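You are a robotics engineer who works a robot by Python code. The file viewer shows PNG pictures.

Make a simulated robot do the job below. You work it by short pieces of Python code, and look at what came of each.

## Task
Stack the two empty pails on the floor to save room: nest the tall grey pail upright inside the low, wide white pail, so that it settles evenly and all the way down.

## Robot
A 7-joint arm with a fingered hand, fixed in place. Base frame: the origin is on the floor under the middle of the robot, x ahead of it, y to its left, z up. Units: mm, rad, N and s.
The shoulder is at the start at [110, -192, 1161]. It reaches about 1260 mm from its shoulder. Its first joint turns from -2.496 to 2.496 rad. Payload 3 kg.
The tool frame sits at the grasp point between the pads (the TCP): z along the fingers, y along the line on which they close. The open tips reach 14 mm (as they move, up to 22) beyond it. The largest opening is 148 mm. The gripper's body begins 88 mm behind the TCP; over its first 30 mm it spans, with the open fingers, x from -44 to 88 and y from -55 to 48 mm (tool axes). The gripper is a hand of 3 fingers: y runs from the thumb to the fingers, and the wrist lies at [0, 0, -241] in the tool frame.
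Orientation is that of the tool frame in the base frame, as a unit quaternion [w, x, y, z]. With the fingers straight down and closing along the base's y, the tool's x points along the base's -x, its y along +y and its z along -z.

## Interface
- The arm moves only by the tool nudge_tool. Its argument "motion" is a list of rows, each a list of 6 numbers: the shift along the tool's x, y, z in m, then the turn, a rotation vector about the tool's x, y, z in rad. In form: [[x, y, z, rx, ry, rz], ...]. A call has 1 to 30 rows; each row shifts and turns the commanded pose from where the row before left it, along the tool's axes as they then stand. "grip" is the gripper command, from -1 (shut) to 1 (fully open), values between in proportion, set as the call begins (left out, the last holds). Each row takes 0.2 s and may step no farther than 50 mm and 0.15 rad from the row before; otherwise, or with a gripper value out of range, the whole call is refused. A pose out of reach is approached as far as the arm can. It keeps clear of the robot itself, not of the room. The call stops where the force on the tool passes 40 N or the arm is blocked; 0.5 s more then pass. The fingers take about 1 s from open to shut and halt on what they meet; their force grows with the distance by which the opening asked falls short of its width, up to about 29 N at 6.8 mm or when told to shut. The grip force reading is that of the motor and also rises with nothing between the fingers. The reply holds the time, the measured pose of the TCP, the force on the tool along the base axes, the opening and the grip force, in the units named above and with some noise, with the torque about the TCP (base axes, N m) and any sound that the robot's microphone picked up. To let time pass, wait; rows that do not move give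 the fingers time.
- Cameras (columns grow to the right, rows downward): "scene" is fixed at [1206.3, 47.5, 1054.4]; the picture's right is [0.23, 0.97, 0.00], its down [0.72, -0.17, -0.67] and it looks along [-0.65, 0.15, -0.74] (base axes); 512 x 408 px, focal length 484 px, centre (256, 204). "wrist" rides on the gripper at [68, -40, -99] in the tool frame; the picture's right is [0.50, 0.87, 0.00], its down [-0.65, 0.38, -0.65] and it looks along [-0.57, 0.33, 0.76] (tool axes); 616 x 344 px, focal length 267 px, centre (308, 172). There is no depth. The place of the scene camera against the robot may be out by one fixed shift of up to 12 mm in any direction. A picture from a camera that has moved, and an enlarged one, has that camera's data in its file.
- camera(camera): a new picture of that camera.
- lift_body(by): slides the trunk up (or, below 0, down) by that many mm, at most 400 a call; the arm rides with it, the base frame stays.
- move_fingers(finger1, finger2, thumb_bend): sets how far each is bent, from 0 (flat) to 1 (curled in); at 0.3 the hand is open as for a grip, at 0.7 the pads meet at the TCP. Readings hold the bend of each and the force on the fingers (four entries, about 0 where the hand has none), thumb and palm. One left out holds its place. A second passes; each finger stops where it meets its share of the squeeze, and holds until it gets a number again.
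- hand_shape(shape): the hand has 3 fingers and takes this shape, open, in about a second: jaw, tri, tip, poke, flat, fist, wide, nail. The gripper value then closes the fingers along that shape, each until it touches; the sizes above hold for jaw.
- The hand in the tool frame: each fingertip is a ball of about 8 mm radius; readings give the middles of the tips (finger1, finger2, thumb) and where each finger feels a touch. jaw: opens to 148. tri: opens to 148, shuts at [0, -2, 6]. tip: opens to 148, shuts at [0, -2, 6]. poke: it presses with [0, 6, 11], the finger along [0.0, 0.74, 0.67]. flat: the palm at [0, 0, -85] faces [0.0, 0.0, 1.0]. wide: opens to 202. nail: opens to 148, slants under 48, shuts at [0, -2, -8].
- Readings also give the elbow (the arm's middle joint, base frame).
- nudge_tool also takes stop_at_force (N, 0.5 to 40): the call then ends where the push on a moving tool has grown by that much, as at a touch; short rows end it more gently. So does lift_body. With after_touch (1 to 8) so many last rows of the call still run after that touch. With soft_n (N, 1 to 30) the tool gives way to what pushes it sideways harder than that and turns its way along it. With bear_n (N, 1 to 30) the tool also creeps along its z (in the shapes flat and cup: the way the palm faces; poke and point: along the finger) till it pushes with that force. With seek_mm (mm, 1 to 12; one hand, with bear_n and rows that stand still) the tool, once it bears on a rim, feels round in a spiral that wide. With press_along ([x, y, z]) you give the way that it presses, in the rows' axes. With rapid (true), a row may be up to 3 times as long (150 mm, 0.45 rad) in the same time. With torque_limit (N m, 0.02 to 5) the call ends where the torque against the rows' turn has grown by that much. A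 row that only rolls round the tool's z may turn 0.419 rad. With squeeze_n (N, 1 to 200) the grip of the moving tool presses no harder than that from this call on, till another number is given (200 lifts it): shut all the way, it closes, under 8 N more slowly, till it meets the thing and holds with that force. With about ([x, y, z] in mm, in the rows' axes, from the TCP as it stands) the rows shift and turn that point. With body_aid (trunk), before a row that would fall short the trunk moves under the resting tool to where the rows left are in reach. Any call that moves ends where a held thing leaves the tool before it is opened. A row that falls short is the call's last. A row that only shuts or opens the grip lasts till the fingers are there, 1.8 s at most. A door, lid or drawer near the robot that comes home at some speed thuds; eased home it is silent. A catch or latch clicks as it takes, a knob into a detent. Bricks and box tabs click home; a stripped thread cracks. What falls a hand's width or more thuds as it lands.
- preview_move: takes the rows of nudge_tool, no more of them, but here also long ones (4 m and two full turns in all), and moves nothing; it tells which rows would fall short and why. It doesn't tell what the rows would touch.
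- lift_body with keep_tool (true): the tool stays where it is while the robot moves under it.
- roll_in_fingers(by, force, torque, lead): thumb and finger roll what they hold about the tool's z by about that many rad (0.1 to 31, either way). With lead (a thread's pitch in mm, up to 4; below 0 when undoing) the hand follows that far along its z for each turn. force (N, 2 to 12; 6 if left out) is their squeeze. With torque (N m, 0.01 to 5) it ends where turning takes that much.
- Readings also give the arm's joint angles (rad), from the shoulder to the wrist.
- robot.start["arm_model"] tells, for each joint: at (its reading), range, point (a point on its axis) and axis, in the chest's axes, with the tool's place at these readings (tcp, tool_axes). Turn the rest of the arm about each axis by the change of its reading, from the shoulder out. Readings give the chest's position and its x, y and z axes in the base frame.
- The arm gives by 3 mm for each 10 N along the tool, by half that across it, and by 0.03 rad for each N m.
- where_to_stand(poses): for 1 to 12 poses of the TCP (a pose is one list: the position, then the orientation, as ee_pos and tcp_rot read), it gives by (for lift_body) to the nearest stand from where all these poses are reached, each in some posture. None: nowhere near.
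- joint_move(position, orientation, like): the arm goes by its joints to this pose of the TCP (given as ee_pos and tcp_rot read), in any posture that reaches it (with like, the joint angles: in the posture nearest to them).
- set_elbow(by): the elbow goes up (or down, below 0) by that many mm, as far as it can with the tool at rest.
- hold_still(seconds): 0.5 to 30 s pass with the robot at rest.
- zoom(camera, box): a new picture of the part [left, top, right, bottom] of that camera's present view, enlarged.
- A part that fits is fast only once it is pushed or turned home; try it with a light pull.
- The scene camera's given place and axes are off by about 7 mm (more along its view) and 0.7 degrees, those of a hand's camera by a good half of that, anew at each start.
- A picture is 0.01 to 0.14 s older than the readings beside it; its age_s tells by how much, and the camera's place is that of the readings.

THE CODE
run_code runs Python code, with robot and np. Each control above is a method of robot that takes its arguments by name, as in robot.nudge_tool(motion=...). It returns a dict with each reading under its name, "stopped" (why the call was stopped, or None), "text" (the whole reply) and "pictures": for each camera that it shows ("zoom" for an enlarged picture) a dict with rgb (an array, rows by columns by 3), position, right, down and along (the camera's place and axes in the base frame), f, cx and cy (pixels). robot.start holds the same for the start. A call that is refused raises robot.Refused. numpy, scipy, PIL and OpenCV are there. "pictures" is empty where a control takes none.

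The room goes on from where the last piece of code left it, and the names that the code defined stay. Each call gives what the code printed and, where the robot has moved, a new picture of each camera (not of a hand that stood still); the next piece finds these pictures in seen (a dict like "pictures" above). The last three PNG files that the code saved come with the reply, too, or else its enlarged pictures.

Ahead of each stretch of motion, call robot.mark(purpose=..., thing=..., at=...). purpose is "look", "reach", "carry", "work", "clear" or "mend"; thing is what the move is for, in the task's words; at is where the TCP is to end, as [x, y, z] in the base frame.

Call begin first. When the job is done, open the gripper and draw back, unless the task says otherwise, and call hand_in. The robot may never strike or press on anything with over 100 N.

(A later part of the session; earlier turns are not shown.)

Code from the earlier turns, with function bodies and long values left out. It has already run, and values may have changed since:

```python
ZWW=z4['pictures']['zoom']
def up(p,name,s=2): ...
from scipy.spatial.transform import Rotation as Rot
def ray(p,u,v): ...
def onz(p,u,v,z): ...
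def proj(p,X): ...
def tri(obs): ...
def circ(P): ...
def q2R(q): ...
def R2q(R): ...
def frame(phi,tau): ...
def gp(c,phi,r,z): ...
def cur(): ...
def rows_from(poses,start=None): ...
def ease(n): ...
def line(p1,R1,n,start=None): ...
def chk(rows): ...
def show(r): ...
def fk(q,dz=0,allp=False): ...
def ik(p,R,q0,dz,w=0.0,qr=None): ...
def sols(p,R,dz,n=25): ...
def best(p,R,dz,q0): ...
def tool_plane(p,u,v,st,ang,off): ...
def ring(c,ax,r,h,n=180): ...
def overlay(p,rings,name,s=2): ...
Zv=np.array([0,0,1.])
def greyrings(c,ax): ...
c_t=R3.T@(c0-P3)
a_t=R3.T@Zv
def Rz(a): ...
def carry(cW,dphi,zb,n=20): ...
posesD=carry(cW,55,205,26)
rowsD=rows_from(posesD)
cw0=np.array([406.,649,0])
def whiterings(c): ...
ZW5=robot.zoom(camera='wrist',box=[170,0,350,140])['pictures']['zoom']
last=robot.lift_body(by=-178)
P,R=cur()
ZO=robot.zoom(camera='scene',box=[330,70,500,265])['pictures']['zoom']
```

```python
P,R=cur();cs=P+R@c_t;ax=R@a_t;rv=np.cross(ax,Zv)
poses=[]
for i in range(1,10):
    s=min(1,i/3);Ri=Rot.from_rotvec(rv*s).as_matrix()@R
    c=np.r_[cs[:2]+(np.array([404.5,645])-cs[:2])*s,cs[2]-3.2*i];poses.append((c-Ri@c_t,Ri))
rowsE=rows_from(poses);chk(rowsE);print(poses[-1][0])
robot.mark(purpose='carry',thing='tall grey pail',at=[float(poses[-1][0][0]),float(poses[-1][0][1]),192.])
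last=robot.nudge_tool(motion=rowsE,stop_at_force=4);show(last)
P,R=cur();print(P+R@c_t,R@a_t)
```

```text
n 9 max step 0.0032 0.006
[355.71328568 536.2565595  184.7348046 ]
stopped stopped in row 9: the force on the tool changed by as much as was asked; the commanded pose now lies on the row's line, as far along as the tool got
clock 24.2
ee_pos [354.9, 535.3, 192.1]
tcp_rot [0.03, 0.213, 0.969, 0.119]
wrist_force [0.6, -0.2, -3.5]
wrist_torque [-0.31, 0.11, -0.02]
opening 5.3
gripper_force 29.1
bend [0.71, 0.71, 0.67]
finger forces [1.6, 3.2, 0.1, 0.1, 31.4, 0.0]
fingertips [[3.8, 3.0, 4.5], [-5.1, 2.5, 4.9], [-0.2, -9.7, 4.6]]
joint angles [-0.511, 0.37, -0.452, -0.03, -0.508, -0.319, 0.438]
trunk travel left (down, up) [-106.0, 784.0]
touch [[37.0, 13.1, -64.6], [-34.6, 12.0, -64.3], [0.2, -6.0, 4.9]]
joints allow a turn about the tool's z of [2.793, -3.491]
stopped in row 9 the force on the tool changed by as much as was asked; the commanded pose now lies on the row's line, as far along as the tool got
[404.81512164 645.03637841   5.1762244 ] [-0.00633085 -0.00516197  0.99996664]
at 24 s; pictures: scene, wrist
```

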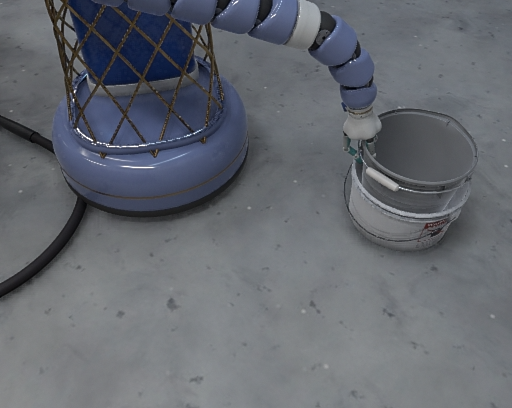

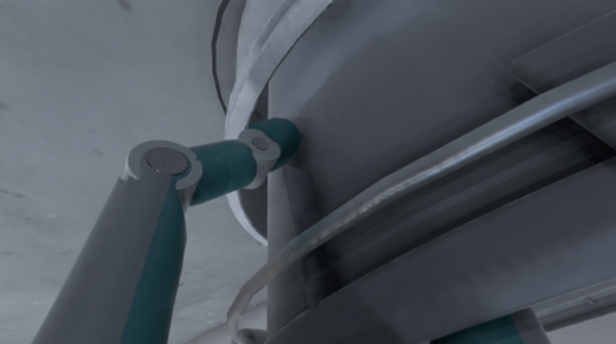

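```python
P,R=cur();pF=P+[0,0,-2.0]
robot.mark(purpose='carry',thing='tall grey pail',at=[float(v) for v in pF])
last=robot.nudge_tool(motion=rows_from([(P+[0,0,-1.],R),(pF,R)]));show(last)
P,R=cur();print(P+R@c_t,R@a_t)
ZW7=robot.zoom(camera='wrist',box=[150,40,390,260])['pictures']['zoom']
overlay(ZW7,[(ring(np.array([404.5,645,0]),Zv,153,163,720),(0,255,255))],'ow7.png')
```

```text
stopped None
clock 25.2
ee_pos [354.8, 535.2, 191.7]
tcp_rot [0.03, 0.213, 0.969, 0.119]
wrist_force [0.1, -1.0, 1.5]
wrist_torque [-0.35, 0.05, 0.01]
opening 5.3
gripper_force 28.8
bend [0.71, 0.71, 0.67]
finger forces [1.5, 3.2, 0.0, 0.0, 32.1, 0.0]
fingertips [[3.8, 3.0, 4.5], [-5.1, 2.5, 4.9], [-0.2, -9.7, 4.6]]
joint angles [-0.511, 0.368, -0.452, -0.03, -0.51, -0.319, 0.438]
trunk travel left (down, up) [-106.0, 784.0]
touch [[37.3, 12.0, -64.5], [-35.1, 11.6, -64.3], [0.5, -5.9, 4.7]]
joints allow a turn about the tool's z of [2.793, -3.491]
[404.71512164 644.93637841   4.7762244 ] [-0.00633085 -0.00516197  0.99996664]
at 25 s; pictures: scene, wrist, ow7.png
```

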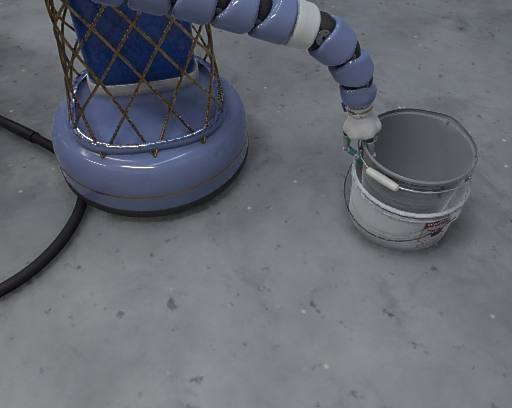

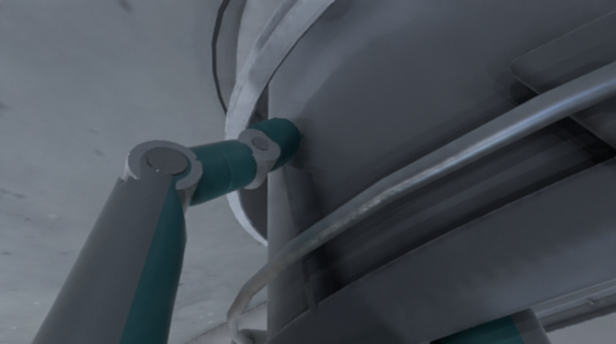

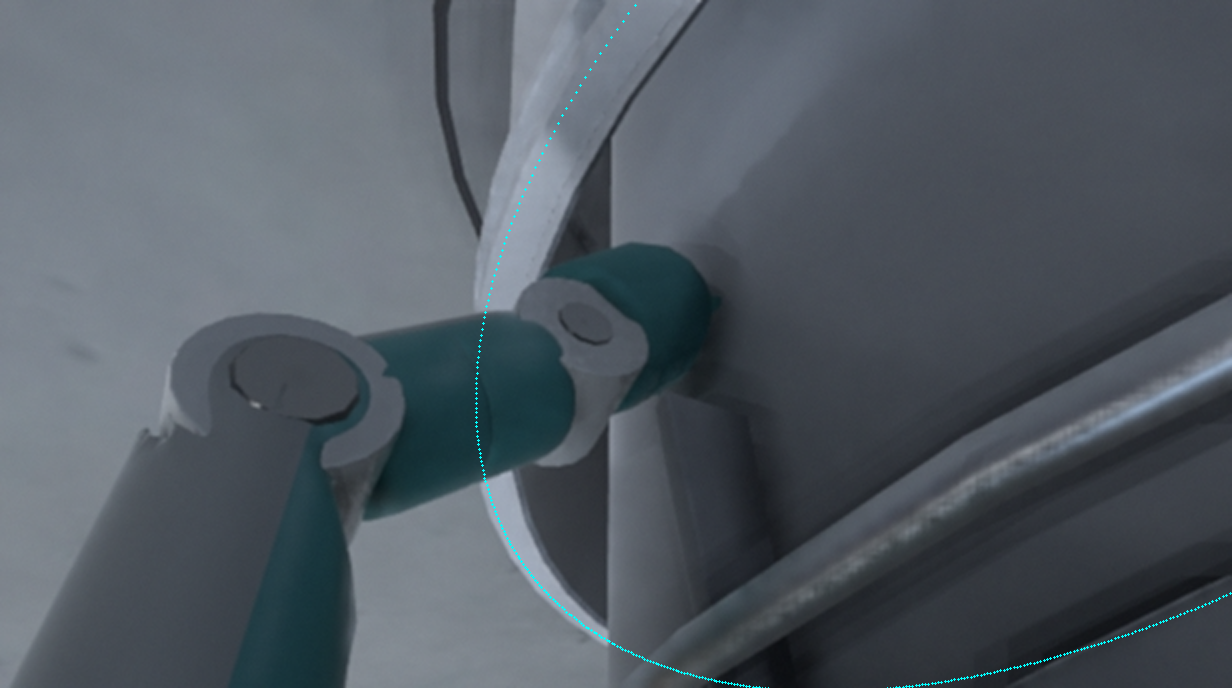

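```python
P,R=cur()
robot.mark(purpose='clear',thing='tall grey pail',at=[float(v) for v in P])
last=robot.nudge_tool(motion=[[0,0,0,0,0,0]],grip=0.25);show(last)
```

```text
stopped None
clock 27.1
ee_pos [356.0, 533.7, 191.3]
tcp_rot [0.028, 0.214, 0.969, 0.118]
wrist_force [-0.3, -0.3, -0.3]
wrist_torque [0.04, 0.0, -0.01]
opening 91.9
gripper_force 0.0
bend [0.45, 0.45, 0.45]
finger forces [0.0, 0.1, 0.1, 0.0, 0.1, 0.0]
fingertips [[47.4, 27.5, 4.6], [-47.5, 26.9, 5.2], [-0.6, -53.8, 6.1]]
joint angles [-0.513, 0.368, -0.45, -0.03, -0.506, -0.319, 0.435]
trunk travel left (down, up) [-106.0, 784.0]
mean force [-0.12, 0.5, 0.01]
joints allow a turn about the tool's z of [2.793, -3.491]
at 27 s; pictures: scene, wrist
```

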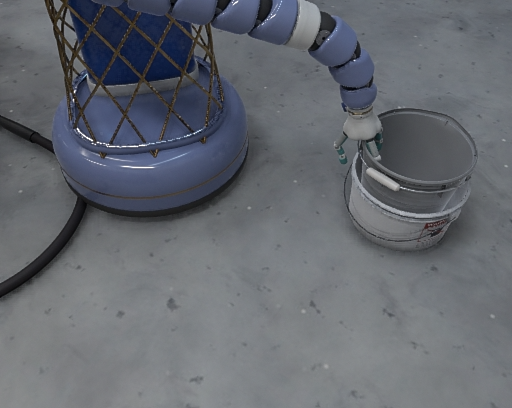

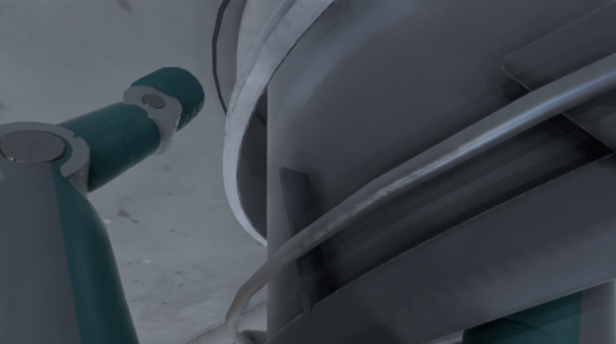

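```python
P,R=cur();e=np.array([np.cos(np.radians(245)),np.sin(np.radians(245)),0])
pG=P+[0,0,135]-1.5*e;pH=pG+[0,0,55]+35*e
posesG=[(P+np.array([0,0,135.])*s-1.5*e*min(1,s*10),R) for s in ease(8)]
posesH=line(pH,R,5,start=(pG,R))
t=robot.preview_move(motion=rows_from(posesG+posesH))['text'];print(t)
if t.startswith('every row'):
    robot.mark(purpose='clear',thing='tall grey pail',at=[float(v) for v in pH])
    last=robot.nudge_tool(motion=rows_from(posesG));show(last)
    if last['stopped'] is None:
        last=robot.nudge_tool(motion=rows_from(posesH,start=(pG,R)),grip=1);show(last)
ZO=robot.zoom(camera='scene',box=[330,70,500,265])['pictures']['zoom']
overlay(ZO,greyrings(np.array([406.,648,4.5]),Zv)+whiterings(cw0),'o8.png',3)
```

```text
every row is in reach
fingertips at the last pose, as now bent (base frame): [[312.0, 550.0, 382.0], [398.0, 510.0, 381.0], [321.0, 459.0, 362.0]]
stopped None
clock 29.3
ee_pos [358.1, 537.3, 325.5]
tcp_rot [0.026, 0.215, 0.969, 0.115]
wrist_force [-0.7, 0.5, 0.1]
wrist_torque [-0.01, -0.04, 0.02]
opening 91.9
gripper_force 0.0
bend [0.45, 0.45, 0.45]
finger forces [0.0, 0.0, 0.0, 0.1, 0.0, 0.0]
fingertips [[47.4, 27.5, 4.6], [-48.0, 26.7, 6.2], [-0.6, -53.8, 6.1]]
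joint angles [-0.278, 0.466, -0.639, -0.052, -0.286, -0.367, 0.501]
trunk travel left (down, up) [-106.0, 784.0]
joints allow a turn about the tool's z of [2.967, -3.491]
stopped None
clock 30.8
ee_pos [351.1, 523.2, 351.9]
tcp_rot [0.024, 0.214, 0.97, 0.114]
wrist_force [0.4, 1.5, -0.2]
wrist_torque [-0.03, 0.0, -0.02]
opening 146.8
gripper_force 0.0
bend [0.3, 0.3, 0.31]
finger forces [0.1, 0.0, 0.0, 0.0, 0.0, 0.1]
fingertips [[71.7, 41.5, 6.1], [-70.8, 41.9, 5.3], [0.4, -82.3, 5.4]]
joint angles [-0.482, 0.653, -0.632, -0.209, 0.372, -0.23, 0.356]
trunk travel left (down, up) [-96.0, 794.0]
out of reach, approached as far as the arm can row 3 (row 3: joint 2, 3 at its end (1 is at the shoulder); short by 12.0 mm and 0.0 rad)
joints allow a turn about the tool's z of [2.618, -3.316]
at 31 s; pictures: scene, wrist, o8.png
```

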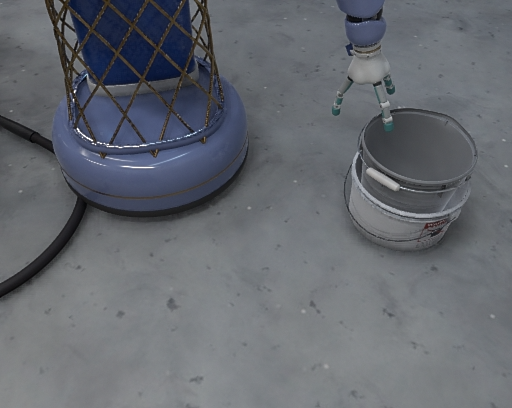

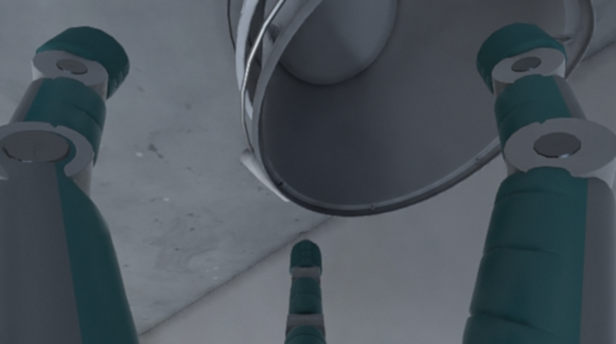

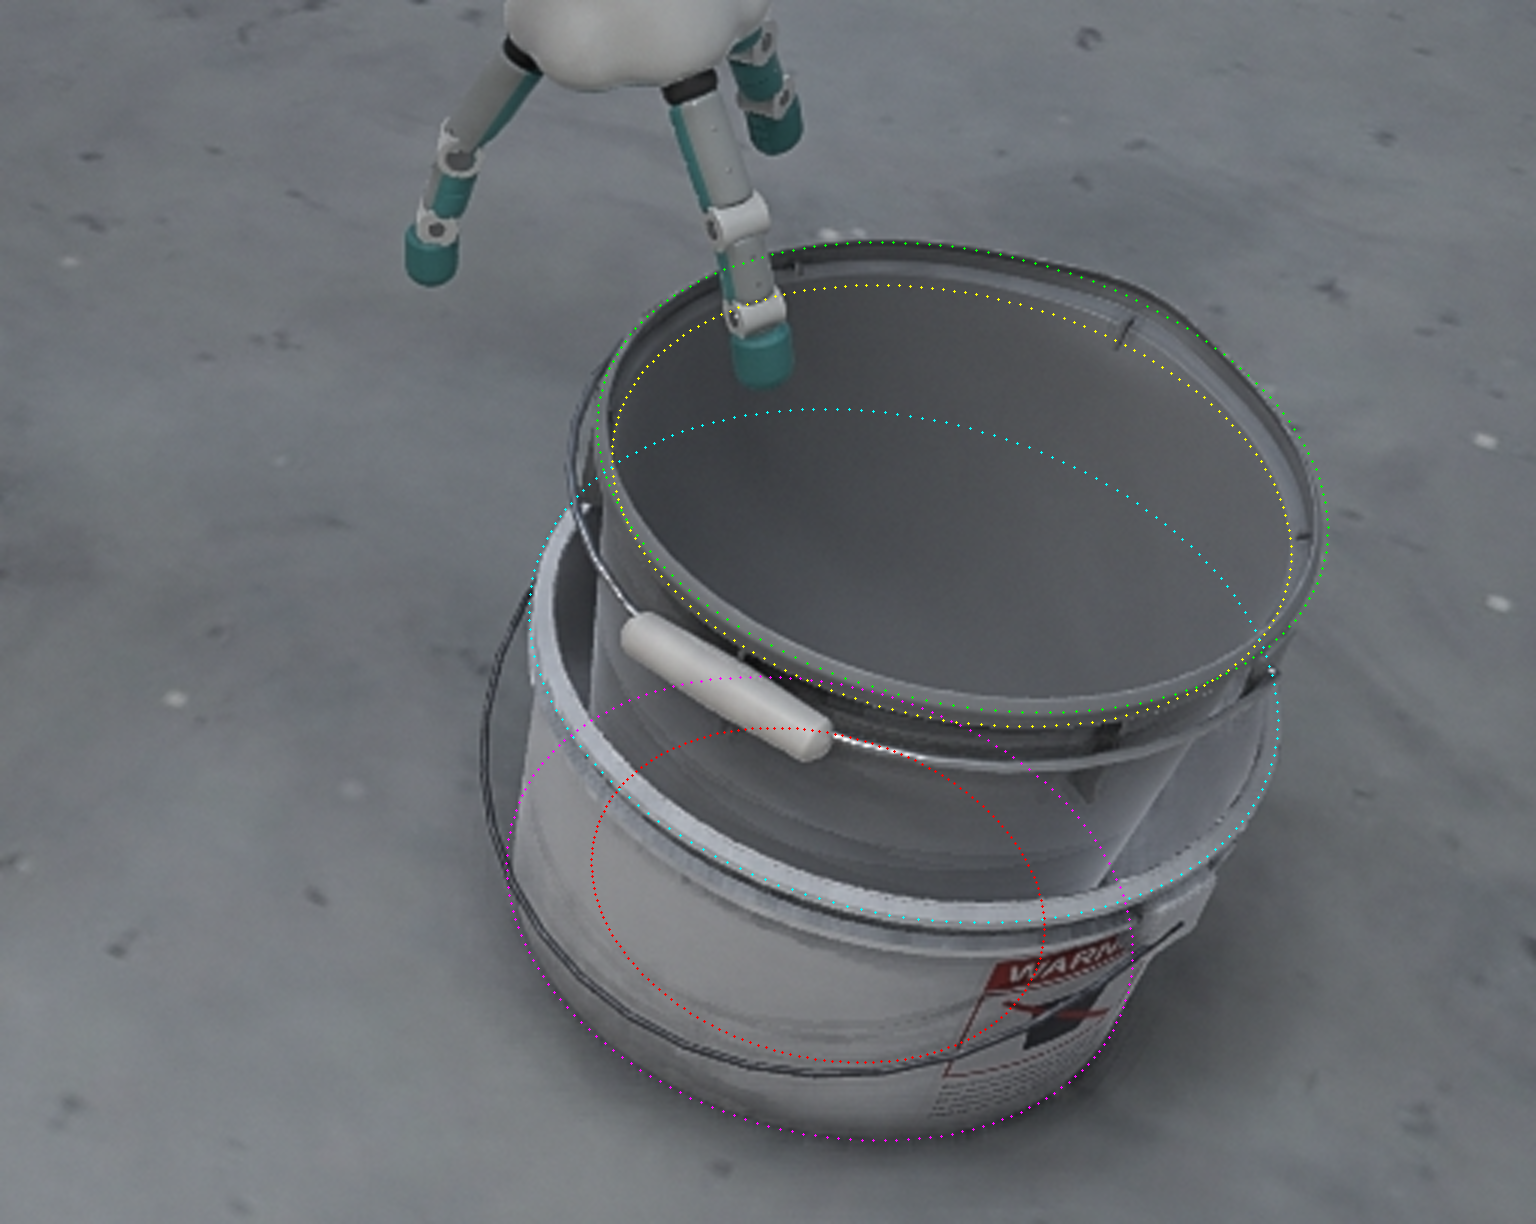

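```python
P,R=cur()
robot.mark(purpose='clear',thing='tall grey pail',at=[float(P[0]),float(P[1]),float(P[2]+90)])
last=robot.lift_body(by=90);show(last)
Wf=robot.camera(camera='wrist')['pictures']['wrist'];cf=np.array([404.5,645,4.5])
overlay(Wf,greyrings(cf,Zv)+[(ring(np.array([404.5,645,0]),Zv,153,163),(0,255,255))],'of.png')
up(robot.zoom(camera='scene',box=[330,70,500,265])['pictures']['zoom'],'final.png')
```

```text
stopped None
clock 32.5
ee_pos [351.1, 523.7, 440.2]
tcp_rot [0.024, 0.214, 0.97, 0.113]
wrist_force [-0.5, -1.7, 0.3]
wrist_torque [-0.02, -0.01, 0.01]
opening 146.8
gripper_force 0.1
bend [0.3, 0.3, 0.31]
finger forces [0.0, 0.1, 0.1, 0.1, 0.0, 0.0]
fingertips [[71.7, 41.5, 6.1], [-70.8, 41.9, 5.3], [0.4, -82.3, 5.4]]
joint angles [-0.487, 0.656, -0.632, -0.211, 0.386, -0.229, 0.347]
trunk travel left (down, up) [-186.0, 704.0]
at 33 s; pictures: scene, wrist, of.png, final.png
```

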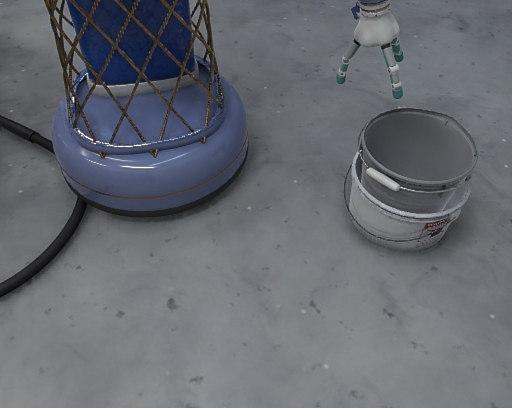

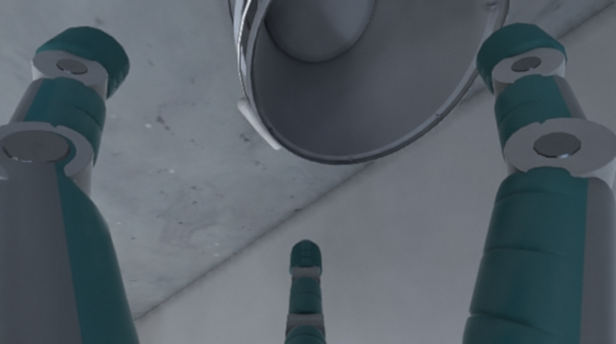

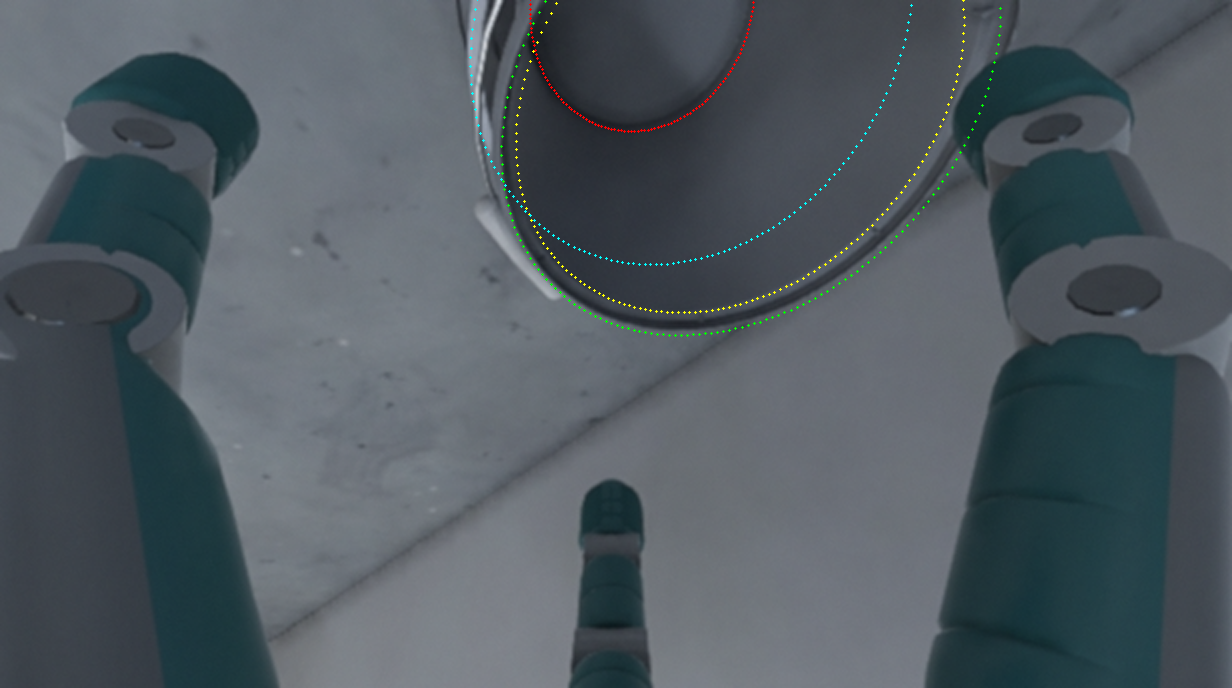

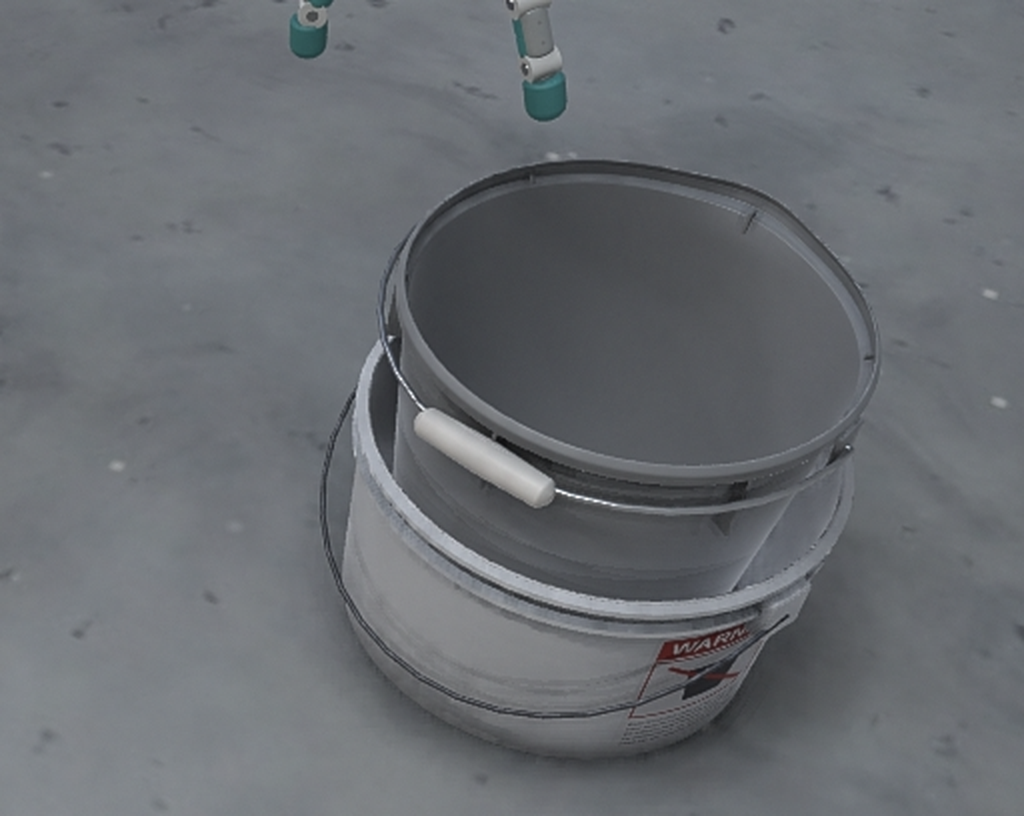

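Request:
hand_in()

```text
Handed in.
```

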